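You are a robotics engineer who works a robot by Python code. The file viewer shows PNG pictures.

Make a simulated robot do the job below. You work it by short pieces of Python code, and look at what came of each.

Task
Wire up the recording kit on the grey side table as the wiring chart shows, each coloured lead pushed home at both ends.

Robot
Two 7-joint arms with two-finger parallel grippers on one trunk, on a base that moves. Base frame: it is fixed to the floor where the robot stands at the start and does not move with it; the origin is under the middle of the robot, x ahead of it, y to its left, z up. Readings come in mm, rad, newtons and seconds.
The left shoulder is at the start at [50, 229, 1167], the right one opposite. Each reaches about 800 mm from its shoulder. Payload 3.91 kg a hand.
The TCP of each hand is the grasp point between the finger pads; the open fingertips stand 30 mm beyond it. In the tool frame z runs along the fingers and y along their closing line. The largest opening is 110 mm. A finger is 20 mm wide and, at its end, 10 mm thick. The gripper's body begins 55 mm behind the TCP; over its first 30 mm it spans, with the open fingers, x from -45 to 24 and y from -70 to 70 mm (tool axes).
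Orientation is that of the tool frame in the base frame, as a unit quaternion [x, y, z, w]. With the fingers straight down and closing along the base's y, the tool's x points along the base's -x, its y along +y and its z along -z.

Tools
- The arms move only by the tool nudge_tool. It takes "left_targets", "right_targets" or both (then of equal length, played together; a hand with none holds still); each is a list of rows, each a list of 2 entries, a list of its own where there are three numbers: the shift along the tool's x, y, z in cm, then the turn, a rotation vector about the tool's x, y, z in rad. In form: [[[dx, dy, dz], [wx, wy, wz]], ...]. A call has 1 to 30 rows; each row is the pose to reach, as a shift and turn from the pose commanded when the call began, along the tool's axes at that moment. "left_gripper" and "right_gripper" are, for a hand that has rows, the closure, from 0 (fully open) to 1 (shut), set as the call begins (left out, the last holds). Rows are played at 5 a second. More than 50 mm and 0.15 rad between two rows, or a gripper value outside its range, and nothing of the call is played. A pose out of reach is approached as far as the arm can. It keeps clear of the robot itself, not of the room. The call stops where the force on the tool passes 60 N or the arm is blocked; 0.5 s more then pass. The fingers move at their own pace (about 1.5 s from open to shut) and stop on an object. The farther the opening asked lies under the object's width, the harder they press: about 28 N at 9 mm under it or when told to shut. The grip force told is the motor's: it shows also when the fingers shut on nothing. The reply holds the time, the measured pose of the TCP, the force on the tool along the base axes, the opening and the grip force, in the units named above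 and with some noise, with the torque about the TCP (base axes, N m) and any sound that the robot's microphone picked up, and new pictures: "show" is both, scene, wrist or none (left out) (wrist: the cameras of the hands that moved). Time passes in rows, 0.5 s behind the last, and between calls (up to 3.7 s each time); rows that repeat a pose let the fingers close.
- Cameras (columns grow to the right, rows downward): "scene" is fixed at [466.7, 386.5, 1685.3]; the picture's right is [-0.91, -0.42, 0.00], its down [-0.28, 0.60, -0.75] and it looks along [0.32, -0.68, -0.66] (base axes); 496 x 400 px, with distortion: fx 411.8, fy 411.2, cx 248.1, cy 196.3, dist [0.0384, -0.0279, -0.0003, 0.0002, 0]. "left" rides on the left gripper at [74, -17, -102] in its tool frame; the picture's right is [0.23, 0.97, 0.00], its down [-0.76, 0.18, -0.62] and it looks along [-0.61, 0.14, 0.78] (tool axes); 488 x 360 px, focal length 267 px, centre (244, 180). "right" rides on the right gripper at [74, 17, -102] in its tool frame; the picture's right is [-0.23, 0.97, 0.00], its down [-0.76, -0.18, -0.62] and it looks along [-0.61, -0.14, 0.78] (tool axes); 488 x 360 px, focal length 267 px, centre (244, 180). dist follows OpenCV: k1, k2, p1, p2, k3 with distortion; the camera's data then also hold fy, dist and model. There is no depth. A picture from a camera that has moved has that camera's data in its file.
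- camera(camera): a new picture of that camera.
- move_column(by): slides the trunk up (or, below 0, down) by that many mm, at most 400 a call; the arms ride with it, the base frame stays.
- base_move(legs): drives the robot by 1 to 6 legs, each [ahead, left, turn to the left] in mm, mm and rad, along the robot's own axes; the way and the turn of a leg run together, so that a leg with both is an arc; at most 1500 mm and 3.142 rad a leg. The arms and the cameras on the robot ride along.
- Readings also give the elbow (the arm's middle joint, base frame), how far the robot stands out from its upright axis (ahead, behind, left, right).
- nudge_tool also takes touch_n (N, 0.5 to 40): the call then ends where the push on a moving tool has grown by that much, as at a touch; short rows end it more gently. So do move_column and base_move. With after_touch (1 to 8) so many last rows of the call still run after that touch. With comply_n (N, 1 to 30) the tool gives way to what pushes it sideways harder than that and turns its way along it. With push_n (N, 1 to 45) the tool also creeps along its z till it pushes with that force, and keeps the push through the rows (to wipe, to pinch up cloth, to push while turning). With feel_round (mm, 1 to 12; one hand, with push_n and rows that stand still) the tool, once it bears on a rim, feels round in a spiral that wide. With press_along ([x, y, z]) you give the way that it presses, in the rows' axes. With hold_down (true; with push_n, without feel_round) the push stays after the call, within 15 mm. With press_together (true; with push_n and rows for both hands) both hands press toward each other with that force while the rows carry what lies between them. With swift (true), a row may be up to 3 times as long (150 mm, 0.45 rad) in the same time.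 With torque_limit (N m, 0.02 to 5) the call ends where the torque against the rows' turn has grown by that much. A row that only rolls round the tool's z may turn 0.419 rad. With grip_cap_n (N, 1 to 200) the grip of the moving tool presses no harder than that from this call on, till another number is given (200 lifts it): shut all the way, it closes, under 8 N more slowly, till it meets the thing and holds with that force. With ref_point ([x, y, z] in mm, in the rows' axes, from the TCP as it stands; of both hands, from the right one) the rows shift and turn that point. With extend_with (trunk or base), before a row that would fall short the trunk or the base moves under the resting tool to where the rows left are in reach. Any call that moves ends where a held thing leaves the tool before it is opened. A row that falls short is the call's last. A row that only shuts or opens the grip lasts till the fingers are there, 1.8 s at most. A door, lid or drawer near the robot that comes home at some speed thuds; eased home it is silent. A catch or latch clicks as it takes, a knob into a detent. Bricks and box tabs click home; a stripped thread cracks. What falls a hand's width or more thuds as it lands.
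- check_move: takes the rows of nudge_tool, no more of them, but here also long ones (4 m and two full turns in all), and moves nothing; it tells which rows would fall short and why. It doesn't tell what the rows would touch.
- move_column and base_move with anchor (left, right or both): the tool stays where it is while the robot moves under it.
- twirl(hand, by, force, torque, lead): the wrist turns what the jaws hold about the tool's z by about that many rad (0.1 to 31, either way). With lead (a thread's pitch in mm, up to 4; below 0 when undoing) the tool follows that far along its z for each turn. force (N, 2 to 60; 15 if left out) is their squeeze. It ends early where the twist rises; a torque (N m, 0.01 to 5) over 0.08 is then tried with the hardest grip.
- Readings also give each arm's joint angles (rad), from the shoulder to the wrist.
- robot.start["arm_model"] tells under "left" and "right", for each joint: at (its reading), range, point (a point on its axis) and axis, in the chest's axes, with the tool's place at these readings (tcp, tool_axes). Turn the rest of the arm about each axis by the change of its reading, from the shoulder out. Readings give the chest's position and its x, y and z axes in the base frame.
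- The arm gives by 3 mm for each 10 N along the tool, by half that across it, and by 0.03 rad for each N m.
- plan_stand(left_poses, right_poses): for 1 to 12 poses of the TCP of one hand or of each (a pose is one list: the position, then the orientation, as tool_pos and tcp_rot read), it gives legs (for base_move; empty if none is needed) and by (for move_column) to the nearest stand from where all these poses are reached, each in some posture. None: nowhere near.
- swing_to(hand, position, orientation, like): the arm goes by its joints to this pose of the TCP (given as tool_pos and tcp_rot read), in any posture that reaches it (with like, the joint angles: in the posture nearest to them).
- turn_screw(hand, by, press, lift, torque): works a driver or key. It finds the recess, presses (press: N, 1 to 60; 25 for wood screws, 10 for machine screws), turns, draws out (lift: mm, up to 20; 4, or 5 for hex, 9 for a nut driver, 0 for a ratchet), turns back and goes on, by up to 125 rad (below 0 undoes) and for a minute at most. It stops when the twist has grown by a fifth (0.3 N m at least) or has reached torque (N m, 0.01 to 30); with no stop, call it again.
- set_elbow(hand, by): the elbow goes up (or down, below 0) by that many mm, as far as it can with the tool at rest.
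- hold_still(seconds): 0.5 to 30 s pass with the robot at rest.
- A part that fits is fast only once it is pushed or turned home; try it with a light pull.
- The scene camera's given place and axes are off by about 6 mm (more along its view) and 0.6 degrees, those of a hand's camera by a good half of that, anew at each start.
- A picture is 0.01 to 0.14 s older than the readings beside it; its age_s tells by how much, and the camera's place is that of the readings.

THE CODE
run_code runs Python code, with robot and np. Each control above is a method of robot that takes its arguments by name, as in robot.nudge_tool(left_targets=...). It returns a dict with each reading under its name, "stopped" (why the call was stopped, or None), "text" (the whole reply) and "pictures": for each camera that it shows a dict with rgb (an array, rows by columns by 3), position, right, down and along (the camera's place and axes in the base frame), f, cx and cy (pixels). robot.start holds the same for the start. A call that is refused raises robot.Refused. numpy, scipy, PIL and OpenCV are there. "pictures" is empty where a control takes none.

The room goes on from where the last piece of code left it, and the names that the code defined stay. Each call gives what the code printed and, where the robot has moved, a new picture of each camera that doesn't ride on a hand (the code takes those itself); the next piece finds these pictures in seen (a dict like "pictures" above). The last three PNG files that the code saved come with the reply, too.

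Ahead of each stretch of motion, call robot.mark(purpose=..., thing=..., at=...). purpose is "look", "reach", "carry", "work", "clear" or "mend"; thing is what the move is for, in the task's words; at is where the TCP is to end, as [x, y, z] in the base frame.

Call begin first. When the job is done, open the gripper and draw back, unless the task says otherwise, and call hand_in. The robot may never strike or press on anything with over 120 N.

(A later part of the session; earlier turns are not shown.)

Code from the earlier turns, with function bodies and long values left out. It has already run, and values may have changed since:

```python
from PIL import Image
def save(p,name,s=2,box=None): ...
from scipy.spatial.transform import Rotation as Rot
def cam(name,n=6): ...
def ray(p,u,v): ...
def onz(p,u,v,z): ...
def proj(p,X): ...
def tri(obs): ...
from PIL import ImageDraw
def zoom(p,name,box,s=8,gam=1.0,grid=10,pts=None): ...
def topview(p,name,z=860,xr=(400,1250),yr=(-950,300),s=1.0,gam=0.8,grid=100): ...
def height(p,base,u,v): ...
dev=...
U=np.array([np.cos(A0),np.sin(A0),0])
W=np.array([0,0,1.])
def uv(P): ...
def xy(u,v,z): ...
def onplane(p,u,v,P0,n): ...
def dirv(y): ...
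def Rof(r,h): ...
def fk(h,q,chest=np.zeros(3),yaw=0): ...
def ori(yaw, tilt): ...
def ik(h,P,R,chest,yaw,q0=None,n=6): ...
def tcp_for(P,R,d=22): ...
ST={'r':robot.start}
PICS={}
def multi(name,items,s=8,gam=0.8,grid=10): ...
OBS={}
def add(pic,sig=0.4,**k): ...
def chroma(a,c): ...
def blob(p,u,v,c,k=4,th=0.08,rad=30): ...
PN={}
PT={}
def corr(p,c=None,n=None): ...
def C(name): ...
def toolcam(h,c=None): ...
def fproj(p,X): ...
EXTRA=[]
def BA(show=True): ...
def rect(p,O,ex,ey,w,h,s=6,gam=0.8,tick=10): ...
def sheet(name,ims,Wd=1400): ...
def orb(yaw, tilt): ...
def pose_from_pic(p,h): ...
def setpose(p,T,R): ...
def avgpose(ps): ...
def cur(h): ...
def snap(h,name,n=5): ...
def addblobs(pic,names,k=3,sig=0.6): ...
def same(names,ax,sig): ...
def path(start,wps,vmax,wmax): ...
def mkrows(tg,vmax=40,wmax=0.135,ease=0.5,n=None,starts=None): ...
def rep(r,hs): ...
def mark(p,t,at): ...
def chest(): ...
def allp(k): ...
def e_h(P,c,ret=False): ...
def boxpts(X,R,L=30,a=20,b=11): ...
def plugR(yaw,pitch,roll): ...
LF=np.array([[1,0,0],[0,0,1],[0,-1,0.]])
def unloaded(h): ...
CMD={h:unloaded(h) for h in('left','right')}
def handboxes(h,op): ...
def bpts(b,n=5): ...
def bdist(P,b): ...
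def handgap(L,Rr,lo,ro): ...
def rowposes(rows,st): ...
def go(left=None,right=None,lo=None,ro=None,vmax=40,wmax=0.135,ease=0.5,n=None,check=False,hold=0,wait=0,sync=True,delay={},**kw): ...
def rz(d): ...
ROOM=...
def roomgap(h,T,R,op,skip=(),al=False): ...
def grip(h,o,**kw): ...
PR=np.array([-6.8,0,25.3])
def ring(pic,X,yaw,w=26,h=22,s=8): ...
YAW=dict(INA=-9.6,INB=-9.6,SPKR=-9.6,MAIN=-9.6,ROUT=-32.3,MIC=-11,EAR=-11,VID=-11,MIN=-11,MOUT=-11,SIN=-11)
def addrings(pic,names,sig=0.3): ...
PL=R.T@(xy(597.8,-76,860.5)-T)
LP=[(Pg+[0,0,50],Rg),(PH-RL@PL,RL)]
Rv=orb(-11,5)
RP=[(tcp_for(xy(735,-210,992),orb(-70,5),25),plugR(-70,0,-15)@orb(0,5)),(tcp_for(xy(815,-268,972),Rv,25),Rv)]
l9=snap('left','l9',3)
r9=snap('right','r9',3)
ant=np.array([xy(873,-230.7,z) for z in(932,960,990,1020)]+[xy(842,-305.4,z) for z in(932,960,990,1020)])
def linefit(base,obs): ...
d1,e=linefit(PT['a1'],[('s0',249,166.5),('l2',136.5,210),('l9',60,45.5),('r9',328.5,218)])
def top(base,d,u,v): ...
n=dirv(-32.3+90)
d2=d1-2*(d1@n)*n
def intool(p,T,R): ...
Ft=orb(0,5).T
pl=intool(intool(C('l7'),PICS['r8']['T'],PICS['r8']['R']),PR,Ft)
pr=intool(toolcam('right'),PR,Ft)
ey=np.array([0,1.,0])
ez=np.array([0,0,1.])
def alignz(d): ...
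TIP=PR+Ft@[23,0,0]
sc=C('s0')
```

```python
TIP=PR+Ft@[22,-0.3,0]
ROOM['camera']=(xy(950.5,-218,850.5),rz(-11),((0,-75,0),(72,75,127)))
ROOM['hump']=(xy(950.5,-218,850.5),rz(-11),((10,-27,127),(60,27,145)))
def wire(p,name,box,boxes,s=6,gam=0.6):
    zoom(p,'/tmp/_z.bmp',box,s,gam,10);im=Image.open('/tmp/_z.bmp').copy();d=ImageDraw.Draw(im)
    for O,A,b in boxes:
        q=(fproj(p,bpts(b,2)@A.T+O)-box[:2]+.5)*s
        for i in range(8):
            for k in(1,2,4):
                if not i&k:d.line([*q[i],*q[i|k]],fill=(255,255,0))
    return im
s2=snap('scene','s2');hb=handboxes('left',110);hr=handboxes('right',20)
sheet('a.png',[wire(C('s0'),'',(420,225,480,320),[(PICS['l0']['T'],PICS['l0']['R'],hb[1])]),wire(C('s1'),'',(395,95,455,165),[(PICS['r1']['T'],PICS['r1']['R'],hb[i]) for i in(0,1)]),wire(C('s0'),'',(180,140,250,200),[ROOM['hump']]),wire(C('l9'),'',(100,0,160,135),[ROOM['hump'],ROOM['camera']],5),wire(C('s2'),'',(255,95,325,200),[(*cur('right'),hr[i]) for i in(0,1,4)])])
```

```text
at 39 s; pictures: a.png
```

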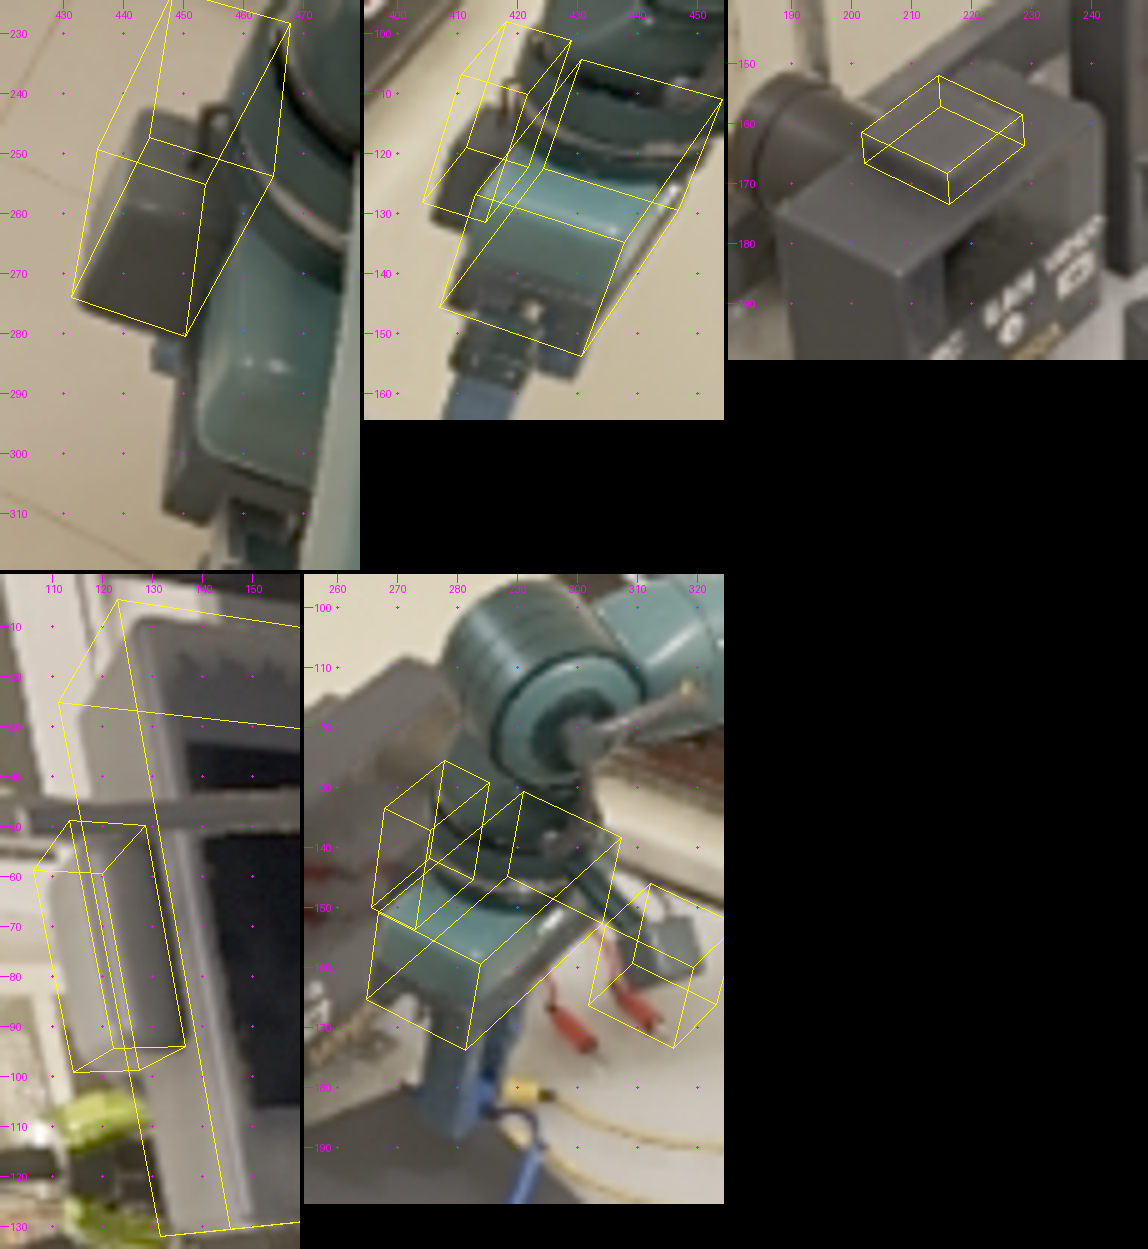

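```python
nV=dirv(-11);Pv=PT['VID']-5*nV-Rv@TIP
RP=[(Pv-25*nV+[0,0,80],Rv),(Pv-1*nV+[0,0,58],Rv)]
go(right=RP,check=True,vmax=16)
mark('carry','blue lead',Pv)
go(right=RP,vmax=16)
r10=snap('right','r10',3)
zoom(r10,'b.png',(0,0,488,270),3,0.7,20,allp('r10'))
```

```text
8 rows: every row is in reach
 hand gap ((np.float64(108.3), 'fin-', 'cam'), 0)
 room gap right ((np.float64(6.2), 'body', 'ant1'), 7)
t 41.3 stopped: None
  right uv [ 911.7 -267.2  971.4] F [0.4 0.3 0.5] M [-0.01 -0.01 -0.01] open 20.0 grip 28.4 q [ 1.6   0.43 -1.65  1.07 -1.56  1.46 -2.49]
  >> right joints allow a turn about the tool's z of: [5.411, -0.524]
  err right [ 0.3  0.1 -0.6] [2. 3. 0.]
at 42 s; pictures: scene, b.png
```

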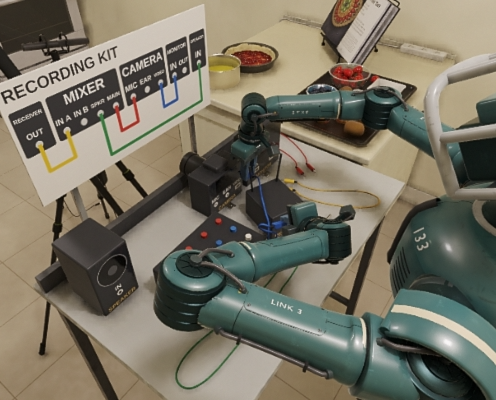

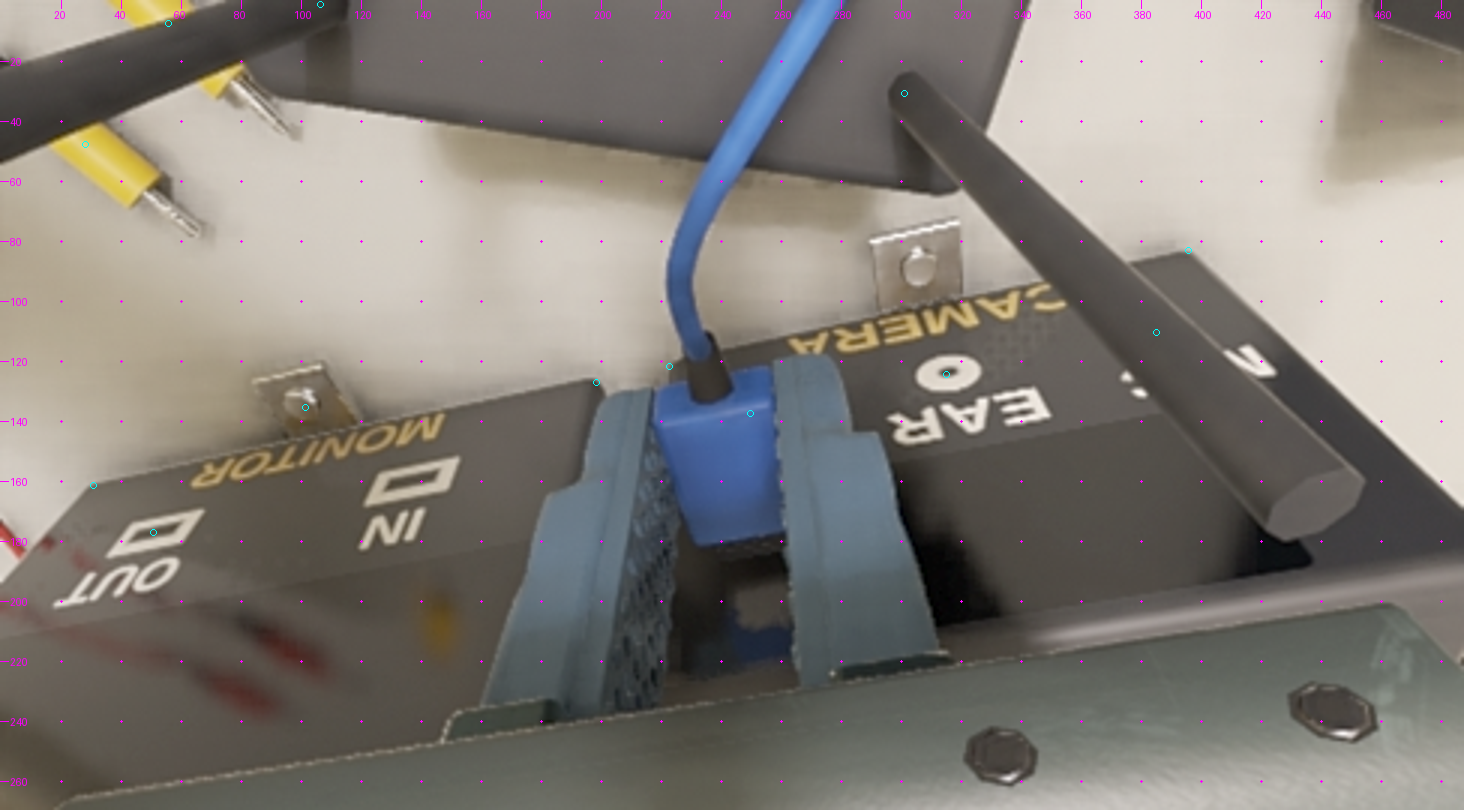

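```python
PT['MIN']=onz(C('r10'),137,160,889.3)
addrings('r10',['EAR','MIN','MOUT']);add('r10',1,a1=(302,30))
EXTRA.append(same(['MIC','EAR','VID','MIN','MOUT','MAIN','ROUT','SIN'],W,0.3))
EXTRA.append(lambda P,c:(P['MIC']+P['VID']-2*P['EAR'])/0.2)
OBS['r1'].pop('l2')
BA(['MAIN','MIC','EAR','VID','MIN','MOUT','a1'])
print('ant top',tri([(C('r10'),438,164),(C('s0'),249,166.5)]),uv(tri([(C('r10'),438,164),(C('s0'),249,166.5)])[0]))
Pv=PT['VID']-3.5*nV-Rv@TIP
go(right=[(Pv+[0,0,45],Rv),(Pv,Rv)],vmax=8,ease=0,touch_n=5)
r11=snap('right','r11',3);l10=snap('left','l10',2)
T,R=cur('right');print('tip-VID',uv(T+R@TIP-PT['VID']),ST['r']['left_force'])
zoom(r11,'b.png',(0,0,488,270),3,0.7,20,allp('r11'));zoom(l10,'a.png',(0,0,488,270),2,0.7,20)
```

```text
r10 EAR [ 0.01  0.55 -0.6 ] (np.float64(15.5), np.float64(15.875))
r10 MIN [ 0.    0.17 -0.15] (np.float64(24.75), np.float64(15.125))
r10 MOUT [0.01 0.93 0.44] (np.float64(24.625), np.float64(15.25))
rms 0.43
left [ 0.8 -1.3 -3.1] [-2.6 -1.9 -0.2] +- [0.2 0.3 0.4] [1.3 1.2 1.1]
right [ 0.9 -0.9  4.9] [ 2.   5.  -5.8] +- [0.3 0.4 0.4] [1.8 1.5 1.3]
scene [ 0.2  4.  13.9] [-17.6   0.5  -5.7] +- [2.5 2.3 2. ] [2.1 2.3 2.1]
MAIN [745.8 -86.  889.2] [0.3 0.2 0.4] 
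MIC [ 950.2 -167.7  889.2] [0.6 0.4 0.5] 
EAR [ 949.6 -217.7  889.2] [0.5 0.4 0.5] 
VID [ 949.1 -267.7  889.2] [0.7 0.5 0.5] 
MIN [ 948.4 -362.5  889.2] [0.6 0.6 0.5] 
MOUT [ 947.8 -443.1  889.2] [0.6 0.8 0.5] 
a1 [ 870.8 -229.3  933.7] [0.7 0.4 1. ] 
ant top (array([ 820.114, -373.754, 1023.64 ]), [array([-0.1, -1.3]), array([-0.1, -0.1])]) [ 874.111 -219.568 1023.64 ]
t 44.5 stopped: None
  right uv [ 914.4 -267.5  914.9] F [0.2 0.  0.4] M [0.01 0.   0.04] open 20.0 grip 27.6 q [ 1.51  0.41 -1.68  1.04 -1.61  1.36 -2.49]
  >> right joints allow a turn about the tool's z of: [5.411, -0.524]
  err right [-0.5 -0.7  0.7] [-3. -1. -0.]
tip-VID [-3.976 -0.758  0.739] [0.7, 0.6, 0.3]
at 44 s; pictures: scene, b.png, a.png
```

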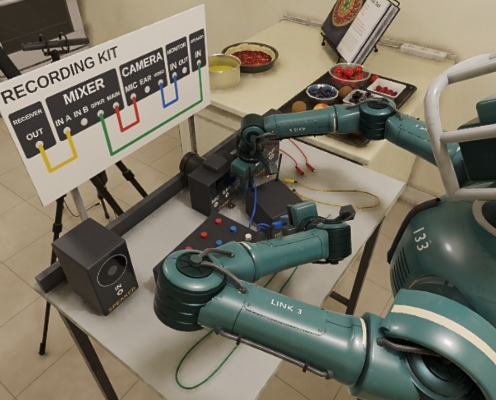

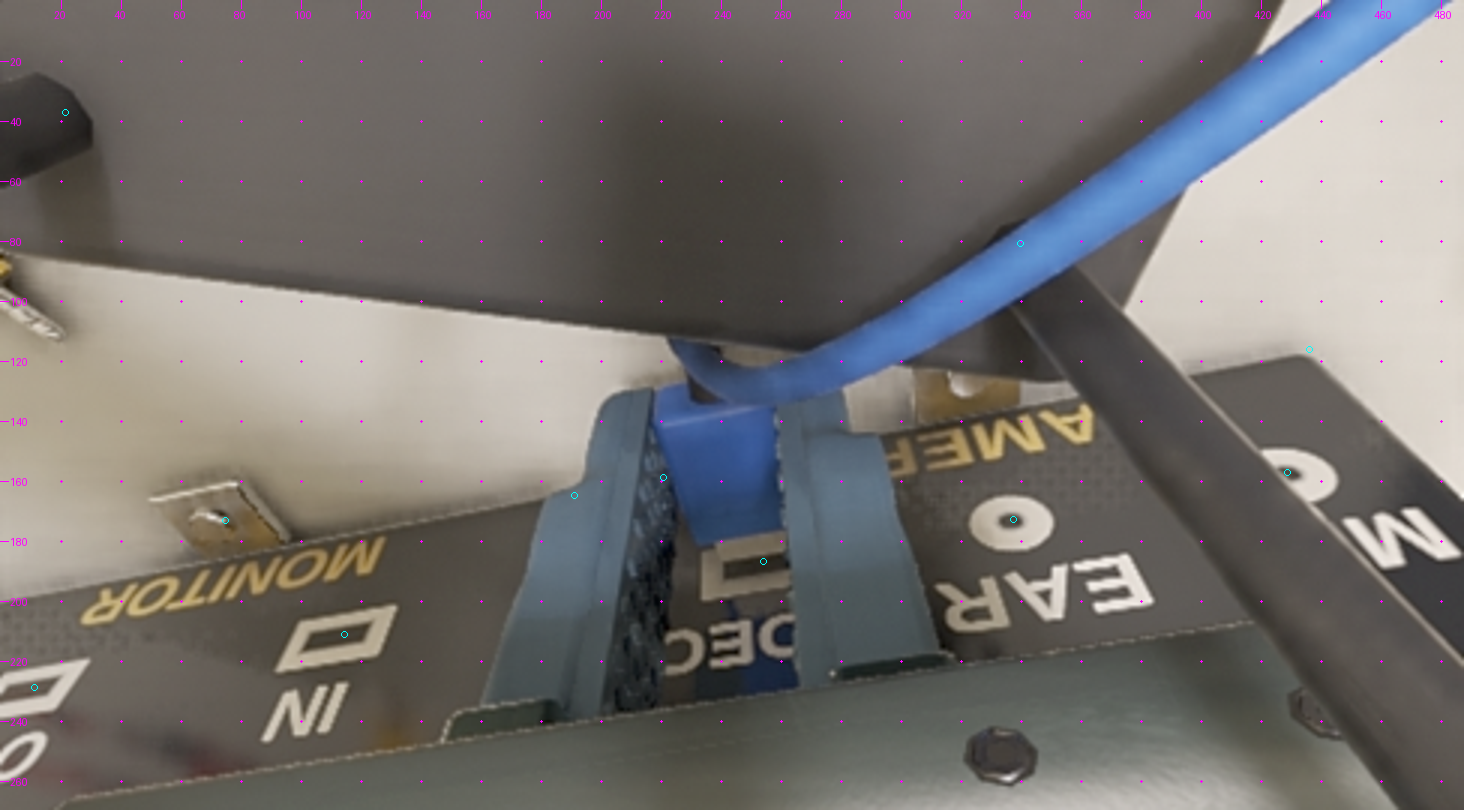

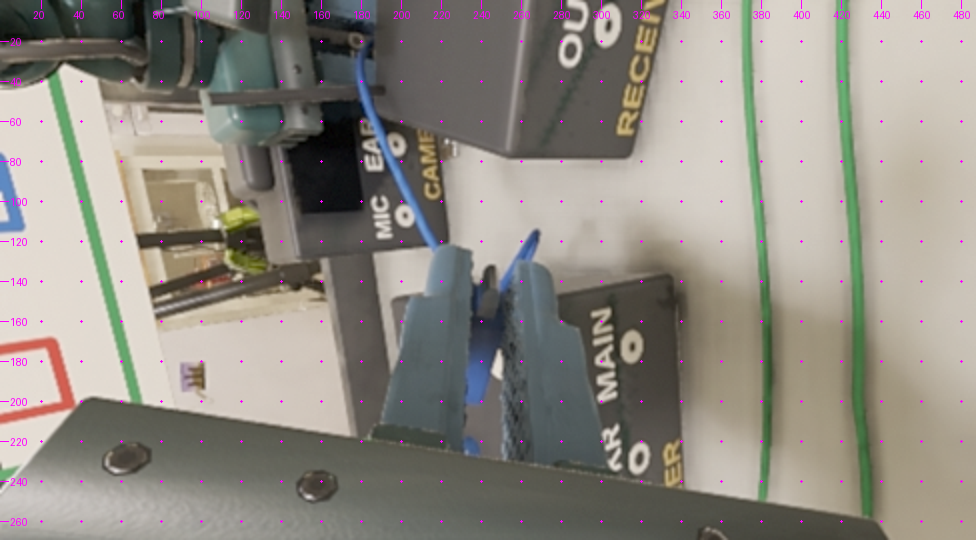

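```python
addrings('r11',['EAR','MIN'])
BA(['EAR','VID','MIN']);print(PN['r11'])
def handpose(k):
    p=PICS[k];n=PN.get(k,np.zeros(6));return p['T']+n[:3],Rot.from_rotvec(n[3:]).as_matrix()@p['R']
T,R=handpose('r11');print('tip-VID',uv(T+R@TIP-PT['VID']))
sheet('a.png',[rect(C('r11'),PT['VID'],dirv(-101),W,36,30,14,tick=5),rect(C('r11'),PT['MIN'],dirv(-101),W,36,30,14,tick=5),rect(C('r11'),PT['VID']+1.0*W,dirv(-101),nV,36,30,14,tick=5)])
```

```text
r11 EAR [-0.01 -0.58  0.7 ] (np.float64(15.25), np.float64(15.375))
r11 MIN [-0.01 -1.35  0.85] (np.float64(24.625), np.float64(14.75))
rms 0.44
left [ 0.8 -1.3 -3.1] [-2.4 -2.2 -0.2] +- [0.2 0.3 0.4] [1.3 1.2 1. ]
right [ 0.9 -1.   5. ] [ 2.   5.  -5.6] +- [0.3 0.4 0.4] [1.7 1.5 1.2]
scene [ 0.2  4.3 14. ] [-17.3   0.7  -5.3] +- [2.5 2.3 2. ] [2.1 2.2 2.1]
EAR [ 949.6 -217.8  889.4] [0.5 0.3 0.5] 
VID [ 949.  -267.9  889.4] [0.6 0.5 0.5] 
MIN [ 948.3 -363.   889.4] [0.5 0.6 0.5] 
[ 0.217  0.436 -0.711  0.001  0.     0.   ]
tip-VID [-3.781 -0.109 -0.114]
at 44 s; pictures: a.png
```

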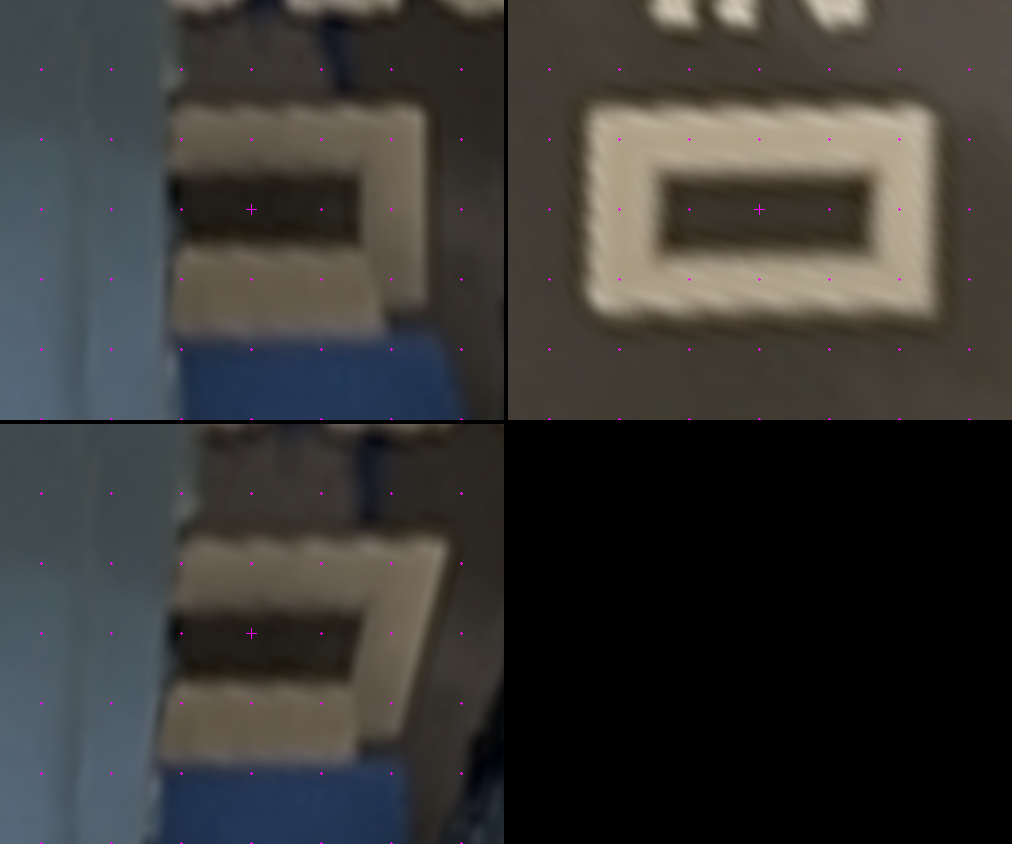

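```python
def shift(h,d,**kw):
    T,R=CMD[h];return go(**{h:[(T+d,R)]},**kw)
def tiprel(h,S,tip=None):
    T,R=cur(h);d=T+R@(TIP if tip is None else tip)-PT[S];y=YAW[S];o=np.array([d@dirv(y),d@dirv(y+90),d[2]]);print('tip-'+S,o.round(1));return o
mark('work','blue lead',CMD['right'][0]+13*nV)
shift('right',14.5*nV,vmax=2,ease=0,touch_n=15)
tiprel('right','VID')
r12=snap('right','r12',3);zoom(r12,'a.png',(180,100,320,230),6,0.7)
```

```text
t 46.5 stopped: None
  right uv [ 924.2 -267.9  915. ] F [-9.7 -0.8  0.3] M [-0.05  0.21 -0.02] open 20.0 grip 27.7 q [ 1.5   0.36 -1.67  0.93 -1.59  1.38 -2.55]
  >> right joints allow a turn about the tool's z of: [5.585, -0.349]
  err right [-4.1 -0.1 -0.1] [-4. 11. -0.]
tip-VID [ 6.5 -0.4 -0.3]
at 46 s; pictures: scene, a.png
```

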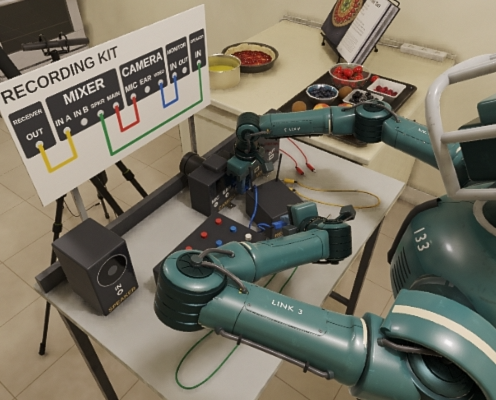

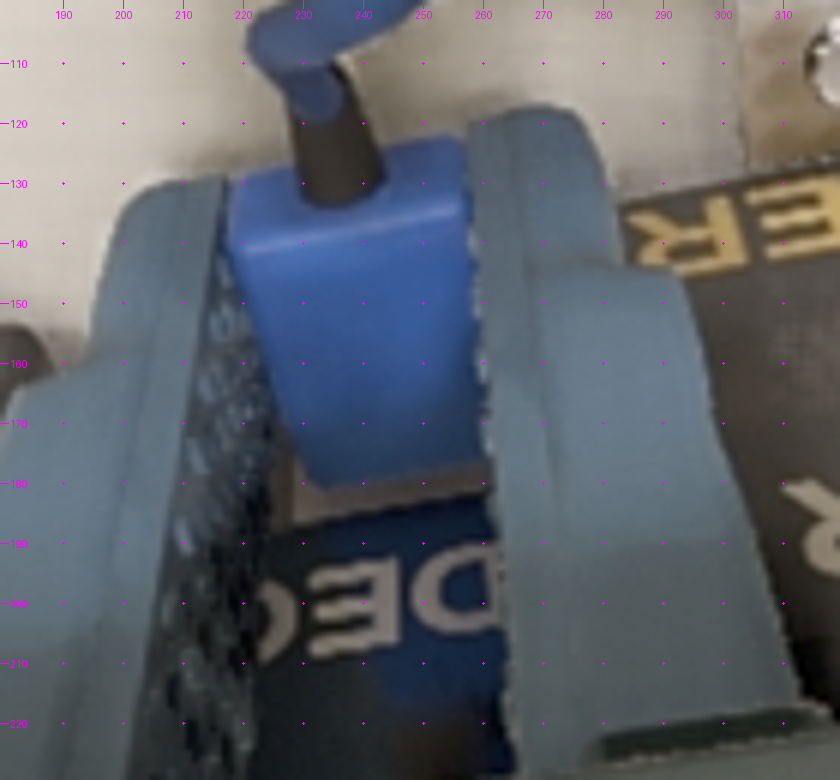

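```python
shift('right',6*nV,vmax=1.5,ease=0,touch_n=14)
tiprel('right','VID')
r12=snap('right','r12',3);zoom(r12,'a.png',(180,100,320,230),6,0.7)
```

```text
t 47.6 stopped: None
  right uv [ 928.1 -267.1  913.6] F [-19.8  -1.3   4.1] M [-0.03  0.29  0.  ] open 20.0 grip 27.7 q [ 1.5   0.34 -1.66  0.88 -1.59  1.39 -2.58]
  >> right joints allow a turn about the tool's z of: [5.585, -0.349]
  >> heard: snap
  err right [-6.2  0.3 -0.3] [-3. 18.  1.]
tip-VID [ 9.4  0.1 -0.9]
at 48 s; pictures: scene, a.png
```

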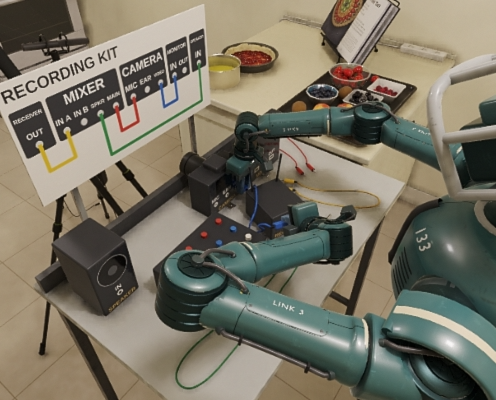

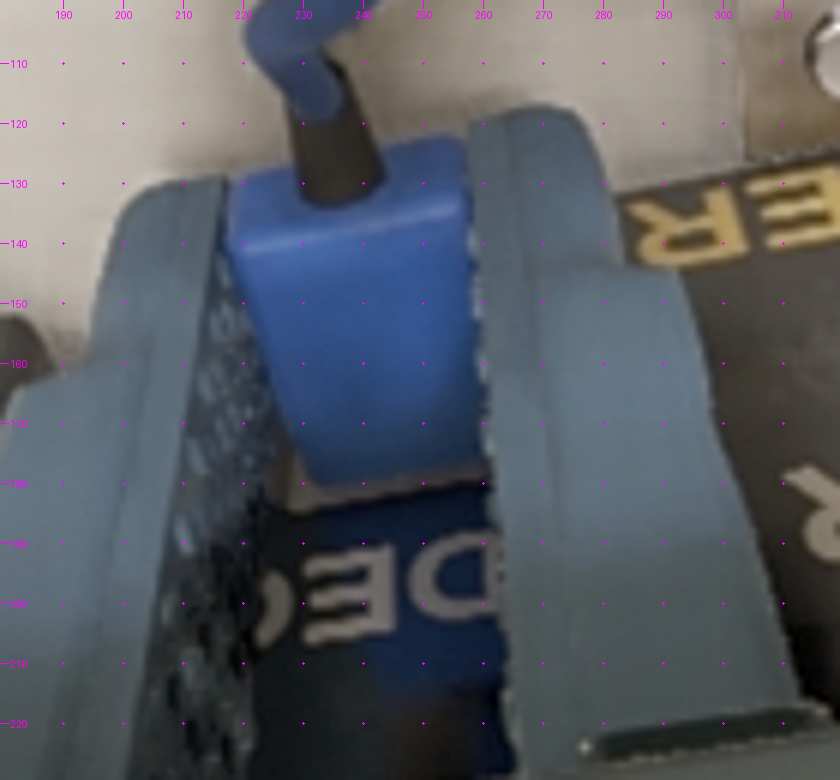

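```python
import inspect
def unloaded(h):
    T,R=cur(h);F=np.array(ST['r'][h+'_force'])
    if np.linalg.norm(F)>2.5:
        T=T-R@(np.array([.36,.36,.3])*(R.T@F));R=Rot.from_rotvec(-0.055*np.array(ST['r'][h+'_ft_torque'])).as_matrix()@R
    return T,R
_go=go
def go(left=None,right=None,**kw):
    r=_go(left=left,right=right,**kw)
    if r is not None and not r['stopped'] and 'push_n' not in kw and 'comply_n' not in kw:
        for h,w in (('left',left),('right',right)):
            if w is not None and np.linalg.norm(r[h+'_force'])>2.5: CMD[h]=w[-1]
    return r
mark('work','blue lead',cur('right')[0])
shift('right',-9*nV,vmax=3,ease=0.3)
tiprel('right','VID');CMD['right']=unloaded('right')
```

```text
t 48.4 stopped: None
  right uv [ 926.6 -268.3  914.1] F [2.3 0.2 0.4] M [-0.    0.02  0.03] open 20.0 grip 28.1 q [ 1.51  0.37 -1.67  0.95 -1.6   1.36 -2.54]
  >> right joints allow a turn about the tool's z of: [5.411, -0.349]
  err right [ 2.3 -0.6  0.5] [ 0. -7.  1.]
tip-VID [ 8.5 -0.6  0.1]
at 48 s; pictures: scene
```

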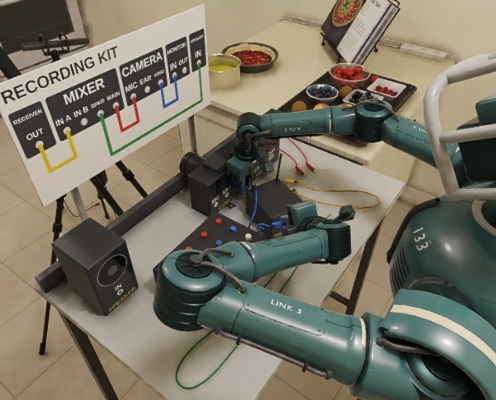

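```python
r13=snap('right','r13',3);multi('a.png',[(r12,(210,160,280,210)),(r13,(210,160,280,210))],9,0.6)
T,R=CMD['right']
Tl,Rl=cur('left');Pc=Tl+Rl@PL;F=Rl@LF.T;Rr=F@orb(0,18);Pr=Pc-7.5*F[:,0]-23*Rr[:,2]
RP=[(T+[0,0,50]-4*nV,Rv),(T+[0,0,135]-12*nV,Rv),(xy(850,-200,1085),plugR(-65,0,-15)@orb(0,12)),(Pr+45*F[:,2]-4*F[:,0],Rr)]
go(right=RP,ro=29,wait=2,vmax=25,check=True)
```

```text
27 rows: every row is in reach
 hand gap ((np.float64(20.1), 'fin-', 'tip-'), 26)
 room gap right ((np.float64(0.9), 'motor', 'hump'), 0)
at 48 s; pictures: scene, a.png
```

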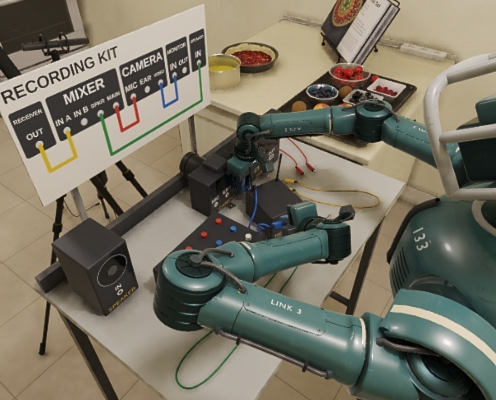

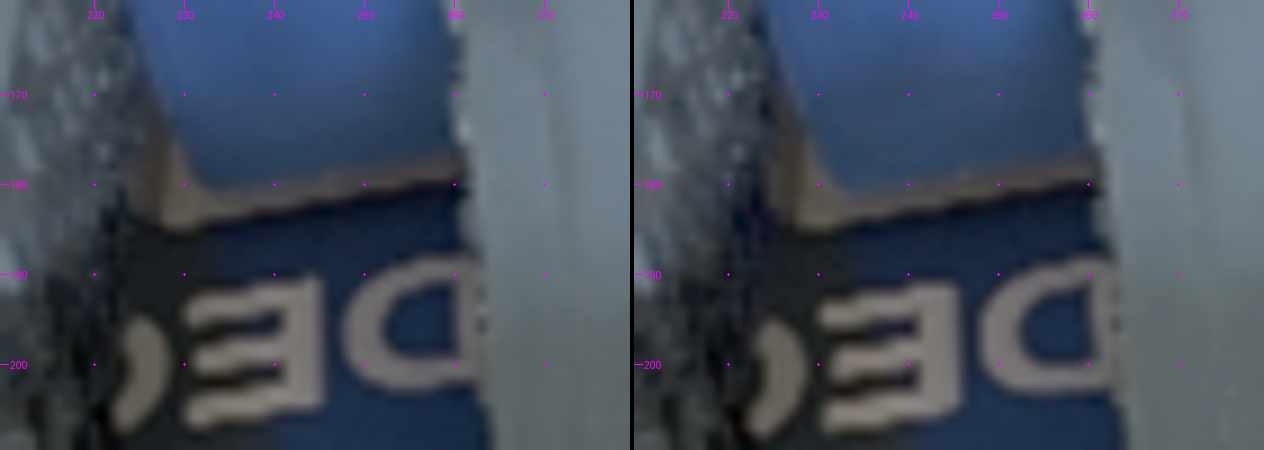

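```python
mark('clear','blue lead',RP[1][0])
go(right=RP[:2],ro=29,wait=2,vmax=22)
r13=snap('right','r13',2)
mark('reach','blue lead',RP[-1][0])
go(right=RP[2:],vmax=35)
r14=snap('right','r14',3);l10=snap('left','l10',2)
bp=boxpts(Pc,F,29,21,12)
zoom(r13,'a.png',(0,0,488,270),2,0.7,20);zoom(r14,'b.png',(100,0,380,260),4,0.8,20,fproj(C('r14'),bp))
```

```text
t 50.8 stopped: None
  right uv [ 915.4 -266.8 1050.2] F [ 0.1  0.4 -0.6] M [0.   0.   0.02] open 28.6 grip 0.1 q [ 1.72  0.41 -1.6   1.03 -1.52  1.6  -2.51]
  >> right joints allow a turn about the tool's z of: [5.585, -0.349]
  err right [ 0.8  0.7 -0.1] [-2. -3.  2.]
t 55.0 stopped: None
  right uv [ 755.9 -117.2 1055.8] F [-0.2 -0.   0. ] M [ 0.02 -0.01  0.  ] open 28.6 grip 0.1 q [ 1.83  0.07 -1.98  0.96 -0.61  1.87 -0.26]
  >> right joints allow a turn about the tool's z of: [3.491, -2.793]
  err right [ 0.2 -0.3  1. ] [ 0. 11. -2.]
at 55 s; pictures: scene, a.png, b.png
```

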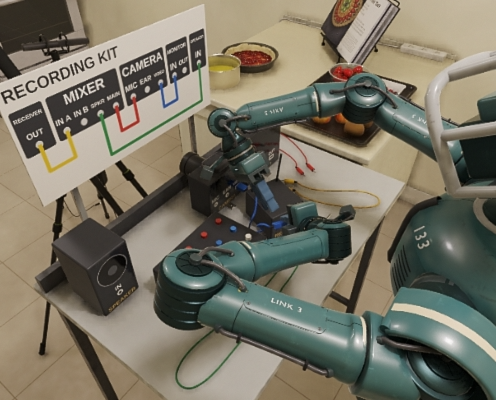

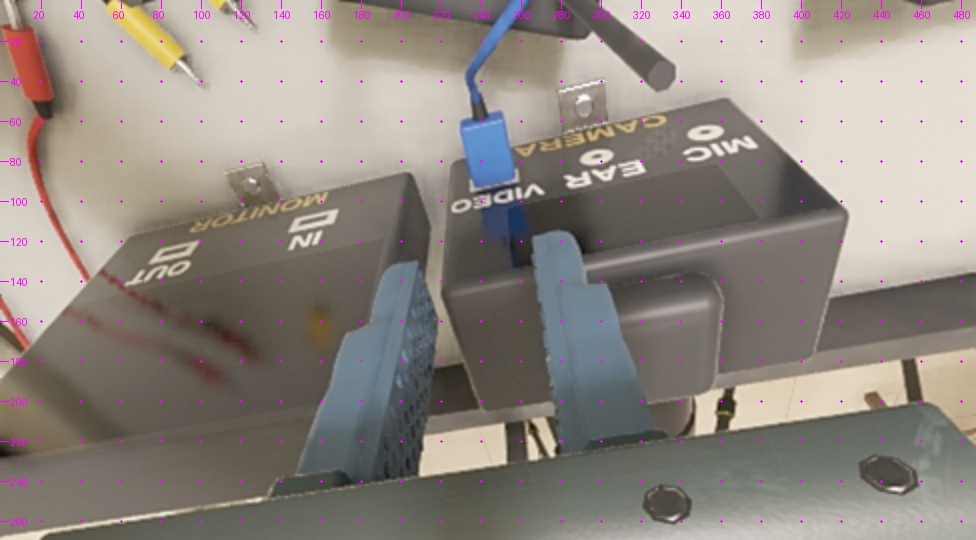

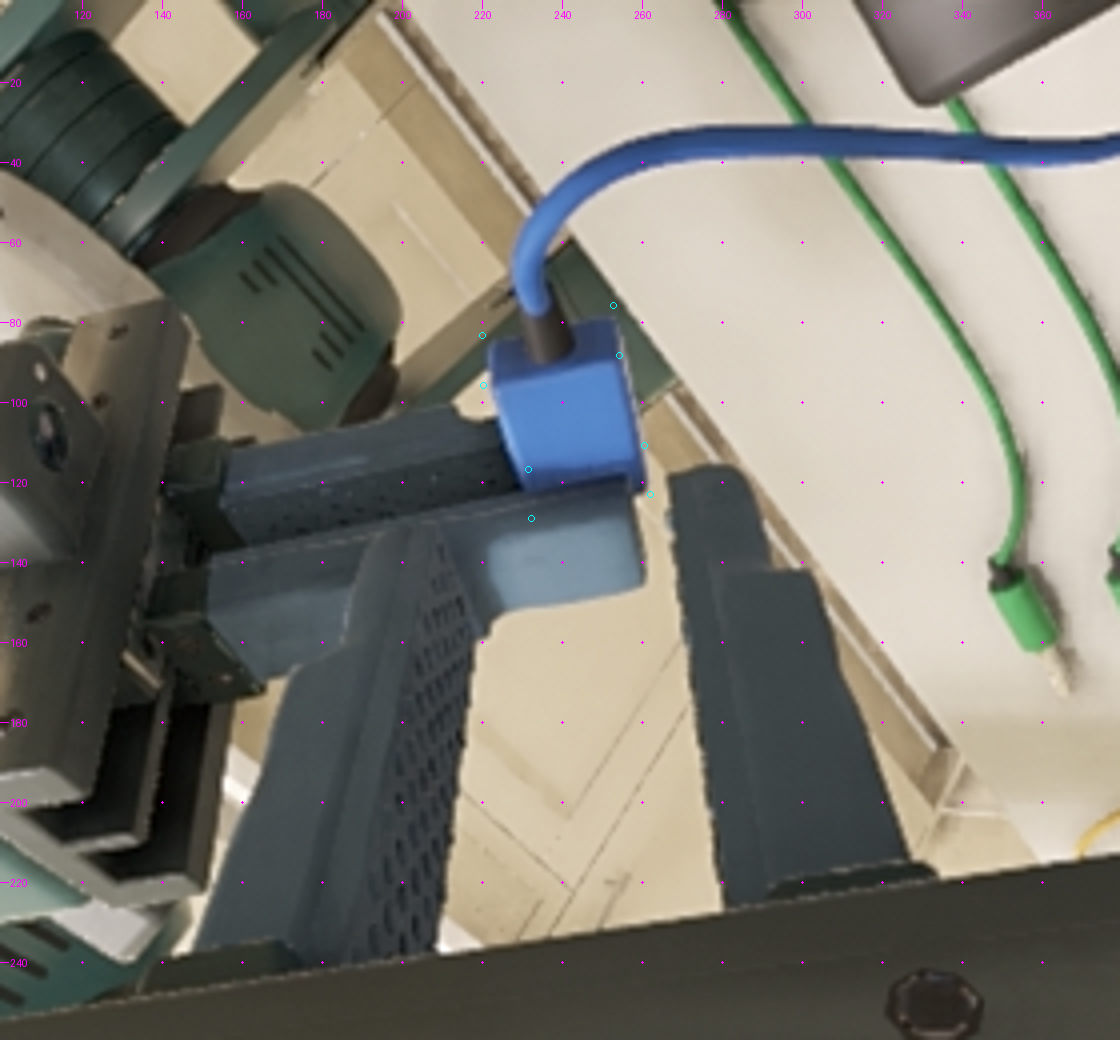

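```python
Pr=Pc-7.5*F[:,0]-23*Rr[:,2]
print(handgap(cur('left'),(Pr,Rr),11,29))
mark('reach','blue lead',Pr)
go(right=[(Pr+22*F[:,2]-1*F[:,0],Rr),(Pr,Rr)],vmax=10)
grip('right',0)
Tl,Rl=cur('left');T,R=cur('right');PR=R.T@(Tl+Rl@PL-T);Ft=R.T@Rl@LF.T;print(PR,Rot.from_matrix(Ft@orb(0,18)).as_rotvec())
T,R=CMD['left']
mark('clear','blue lead',T-38*R[:,2]+3*R[:,0])
go(left=[(T-38*R[:,2]+3*R[:,0],R)],lo=24,wait=2,vmax=13)
l11=snap('left','l11',3);r15=snap('right','r15',3)
PR[1]=0;Ft=orb(0,18).T
pl=intool(intool(C('l11'),r15['T'],r15['R']),PR,Ft);pr=intool(toolcam('right'),PR,Ft);pr['rgb']=r15['rgb']
ex=np.array([1.,0,0])
sheet('a.png',[rect(pl,-7*ey,ex,ez,60,30,12,0.6,5),rect(pr,1.5*ez,ex,ey,60,36,12,0.6,5),rect(pr,5.5*ez,ex,ey,60,36,12,0.6,5)],1500)
```

```text
(np.float64(3.1), 'fin+', 'tip-')
t 56.3 stopped: None
  right uv [ 731.8 -104.4 1018.3] F [ 0.1 -0.2 -0.2] M [0.03 0.01 0.03] open 28.6 grip 0.1 q [ 1.81  0.09 -2.01  1.12 -0.61  1.72 -0.22]
  >> right joints allow a turn about the tool's z of: [3.491, -2.967]
  err right [0.3 0.3 0.7] [-1.  0. -1.]
t 56.9 stopped: None
  right uv [ 731.9 -104.5 1018.4] F [0.6 0.7 0.3] M [ 0.03 -0.   -0.01] open 20.1 grip 27.7 q [ 1.81  0.1  -2.01  1.12 -0.61  1.72 -0.22]
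  >> left_mean force: [0.02, -0.22, -0.34]
  >> right_mean force: [0.19, 0.16, 0.16]
  >> right joints allow a turn about the tool's z of: [3.491, -2.967]
[-7.919  0.067 25.994] [ 0.002 -0.001 -0.001]
t 58.6 stopped: None
  left uv [ 660.3 -101.7 1035.7] F [-0.2 -0.  -0.2] M [0.03 0.03 0.  ] open 23.9 grip 0.1 q [ 1.81  0.43 -1.86  2.48 -2.58  1.32  0.18]
  >> left joints allow a turn about the tool's z of: [4.363, -3.665]
  err left [ 0.1 -0.3  0.8] [-2.  1.  1.]
at 59 s; pictures: scene, a.png
```

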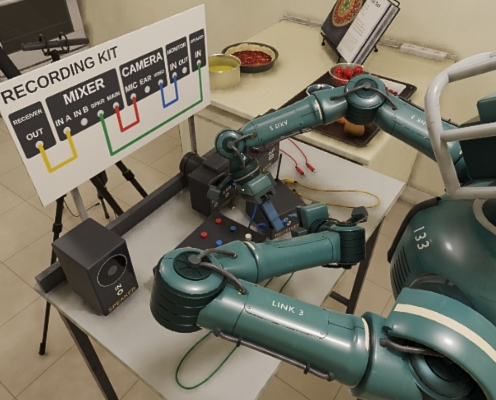

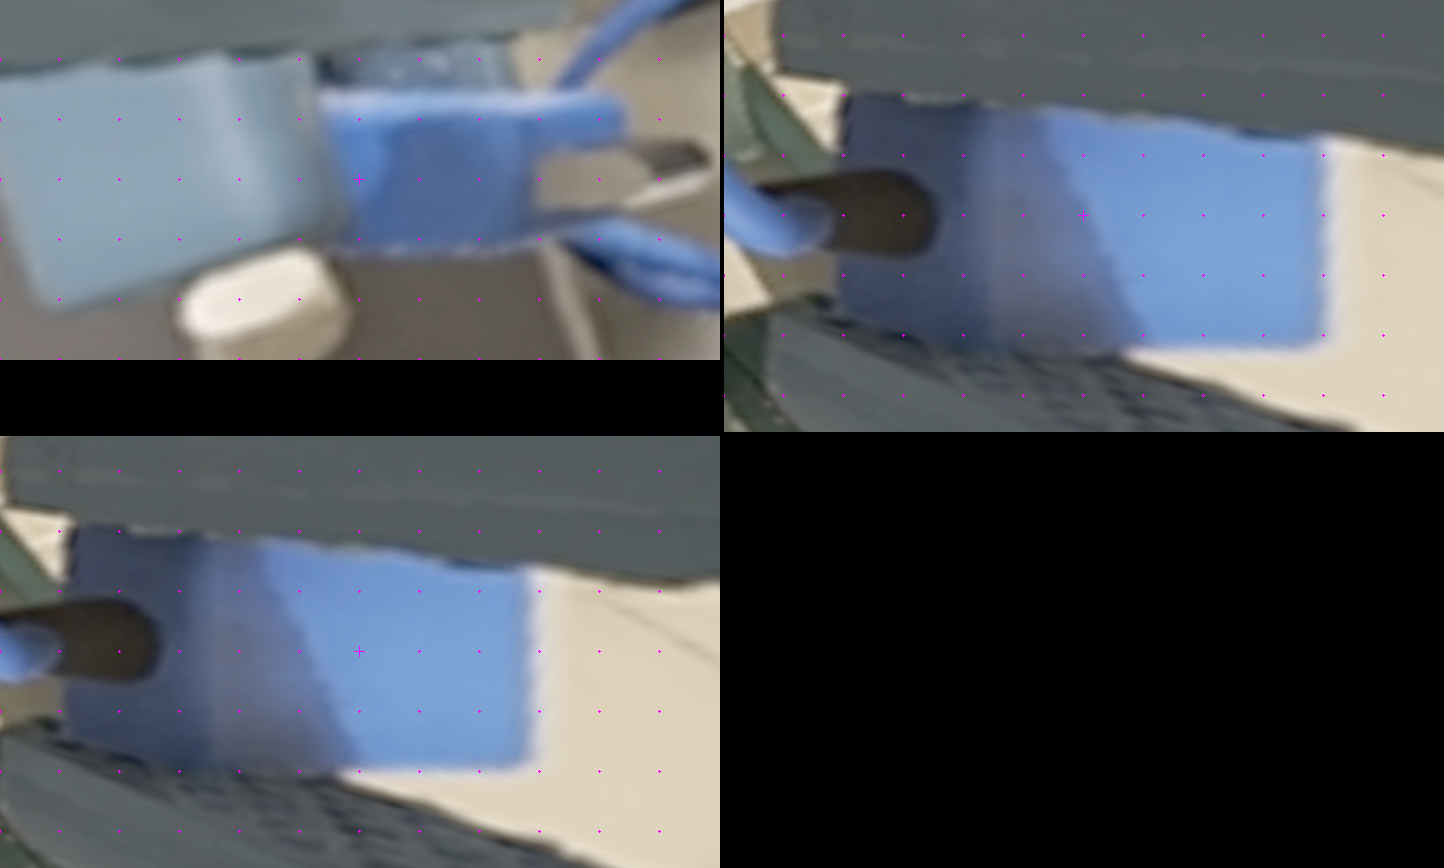

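```python
TIP=PR+Ft@[23.6,0,0]
sc=C('s0');Z=850.7
print('rail',[uv(onz(sc,*q,Z)).round() for q in((46,292.3),(66,280),(121,235.5),(168,200))])
b=onz(sc,105.2,315.3,Z);t=height(sc,b,87.3,268.5);print('speaker',uv(b),uv(onz(sc,138,286.3,Z)),uv(onz(sc,73,290.5,Z)),t[2],[uv(onz(sc,*q,t[2])).round() for q in dev['speaker'][2]],uv(onz(sc,119.5,291.6,889.4)))
Rm=orb(-11,18);Pm=PT['MIN']-3.5*nV-Rm@TIP
RP=[(xy(735,-240,1020),plugR(-75,0,-15)@orb(0,18)),(xy(800,-362,1010),orb(-20,18)),(xy(885,-370,990),Rm),(Pm-5*nV+[0,0,40],Rm)]
LP=[(xy(645,-105,1040),Rot.from_matrix([CMD['left'][1],ori(-103,25)]).mean().as_matrix()),(xy(684,-280,950),ori(-103,25))]
go(right=RP,left=LP,vmax=25,check=True,sync=False,delay={'left':8})
for d in(-3.5,9):print(roomgap('right',PT['MIN']+d*nV-Rm@TIP,Rm,20,al=True))
```

```text
rail [array([1108.,  269.,  851.]), array([1100.,  220.,  851.]), array([1104.,   45.,  851.]), array([1101., -130.,  851.])]
speaker [947.32  229.357 850.7  ] [945.954 132.688 850.7  ] [1060.937  229.546  850.7  ] 1017.1806188638378 [array([ 945.,  134., 1017.]), array([1061.,  133., 1017.]), array([1060.,  229., 1017.])] [942.907 181.973 889.4  ]
24 rows: every row is in reach
 hand gap ((np.float64(7.5), 'tip-', 'fin-'), 0)
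 room gap left ((np.float64(18.1), 'fin-', 'receiver'), 21)
 room gap right ((np.float64(9.9), 'body', 'ant2'), 23)
[(np.float64(9.2), 'flange', 'ant2'), (np.float64(24.3), 'motor', 'monitor'), (np.float64(26.5), 'body', 'receiver'), (np.float64(30.1), 'tip+', 'table')]
[(np.float64(10.4), 'flange', 'ant2'), (np.float64(11.8), 'motor', 'monitor'), (np.float64(29.7), 'body', 'camera'), (np.float64(30.1), 'tip+', 'table')]
at 59 s; pictures: scene
```

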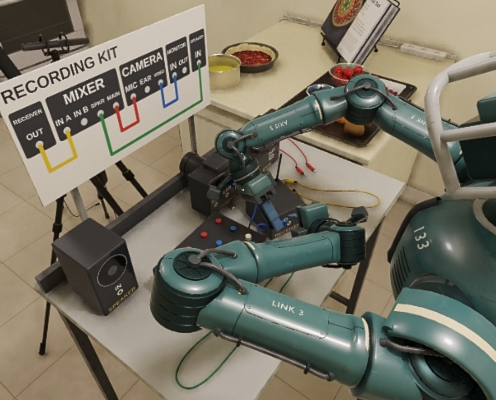

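```python
mark('carry','blue lead',Pm)
go(right=RP,vmax=25)
r16=snap('right','r16',3);l12=snap('left','l12',2)
zoom(r16,'b.png',(0,0,488,270),3,0.7,20,allp('r16'));zoom(l12,'a.png',(0,0,488,270),2,0.7,20)
```

```text
t 64.0 stopped: None
  right uv [ 899.2 -362.1  952.6] F [-0.3  0.   0.3] M [0.02 0.06 0.04] open 20.1 grip 27.8 q [ 1.82  0.72 -2.08  1.41 -1.53  1.01 -2.43]
  >> right joints allow a turn about the tool's z of: [5.411, -0.524]
  err right [-0.9  0.2  0.8] [ 3. -3. -1.]
at 64 s; pictures: scene, b.png, a.png
```

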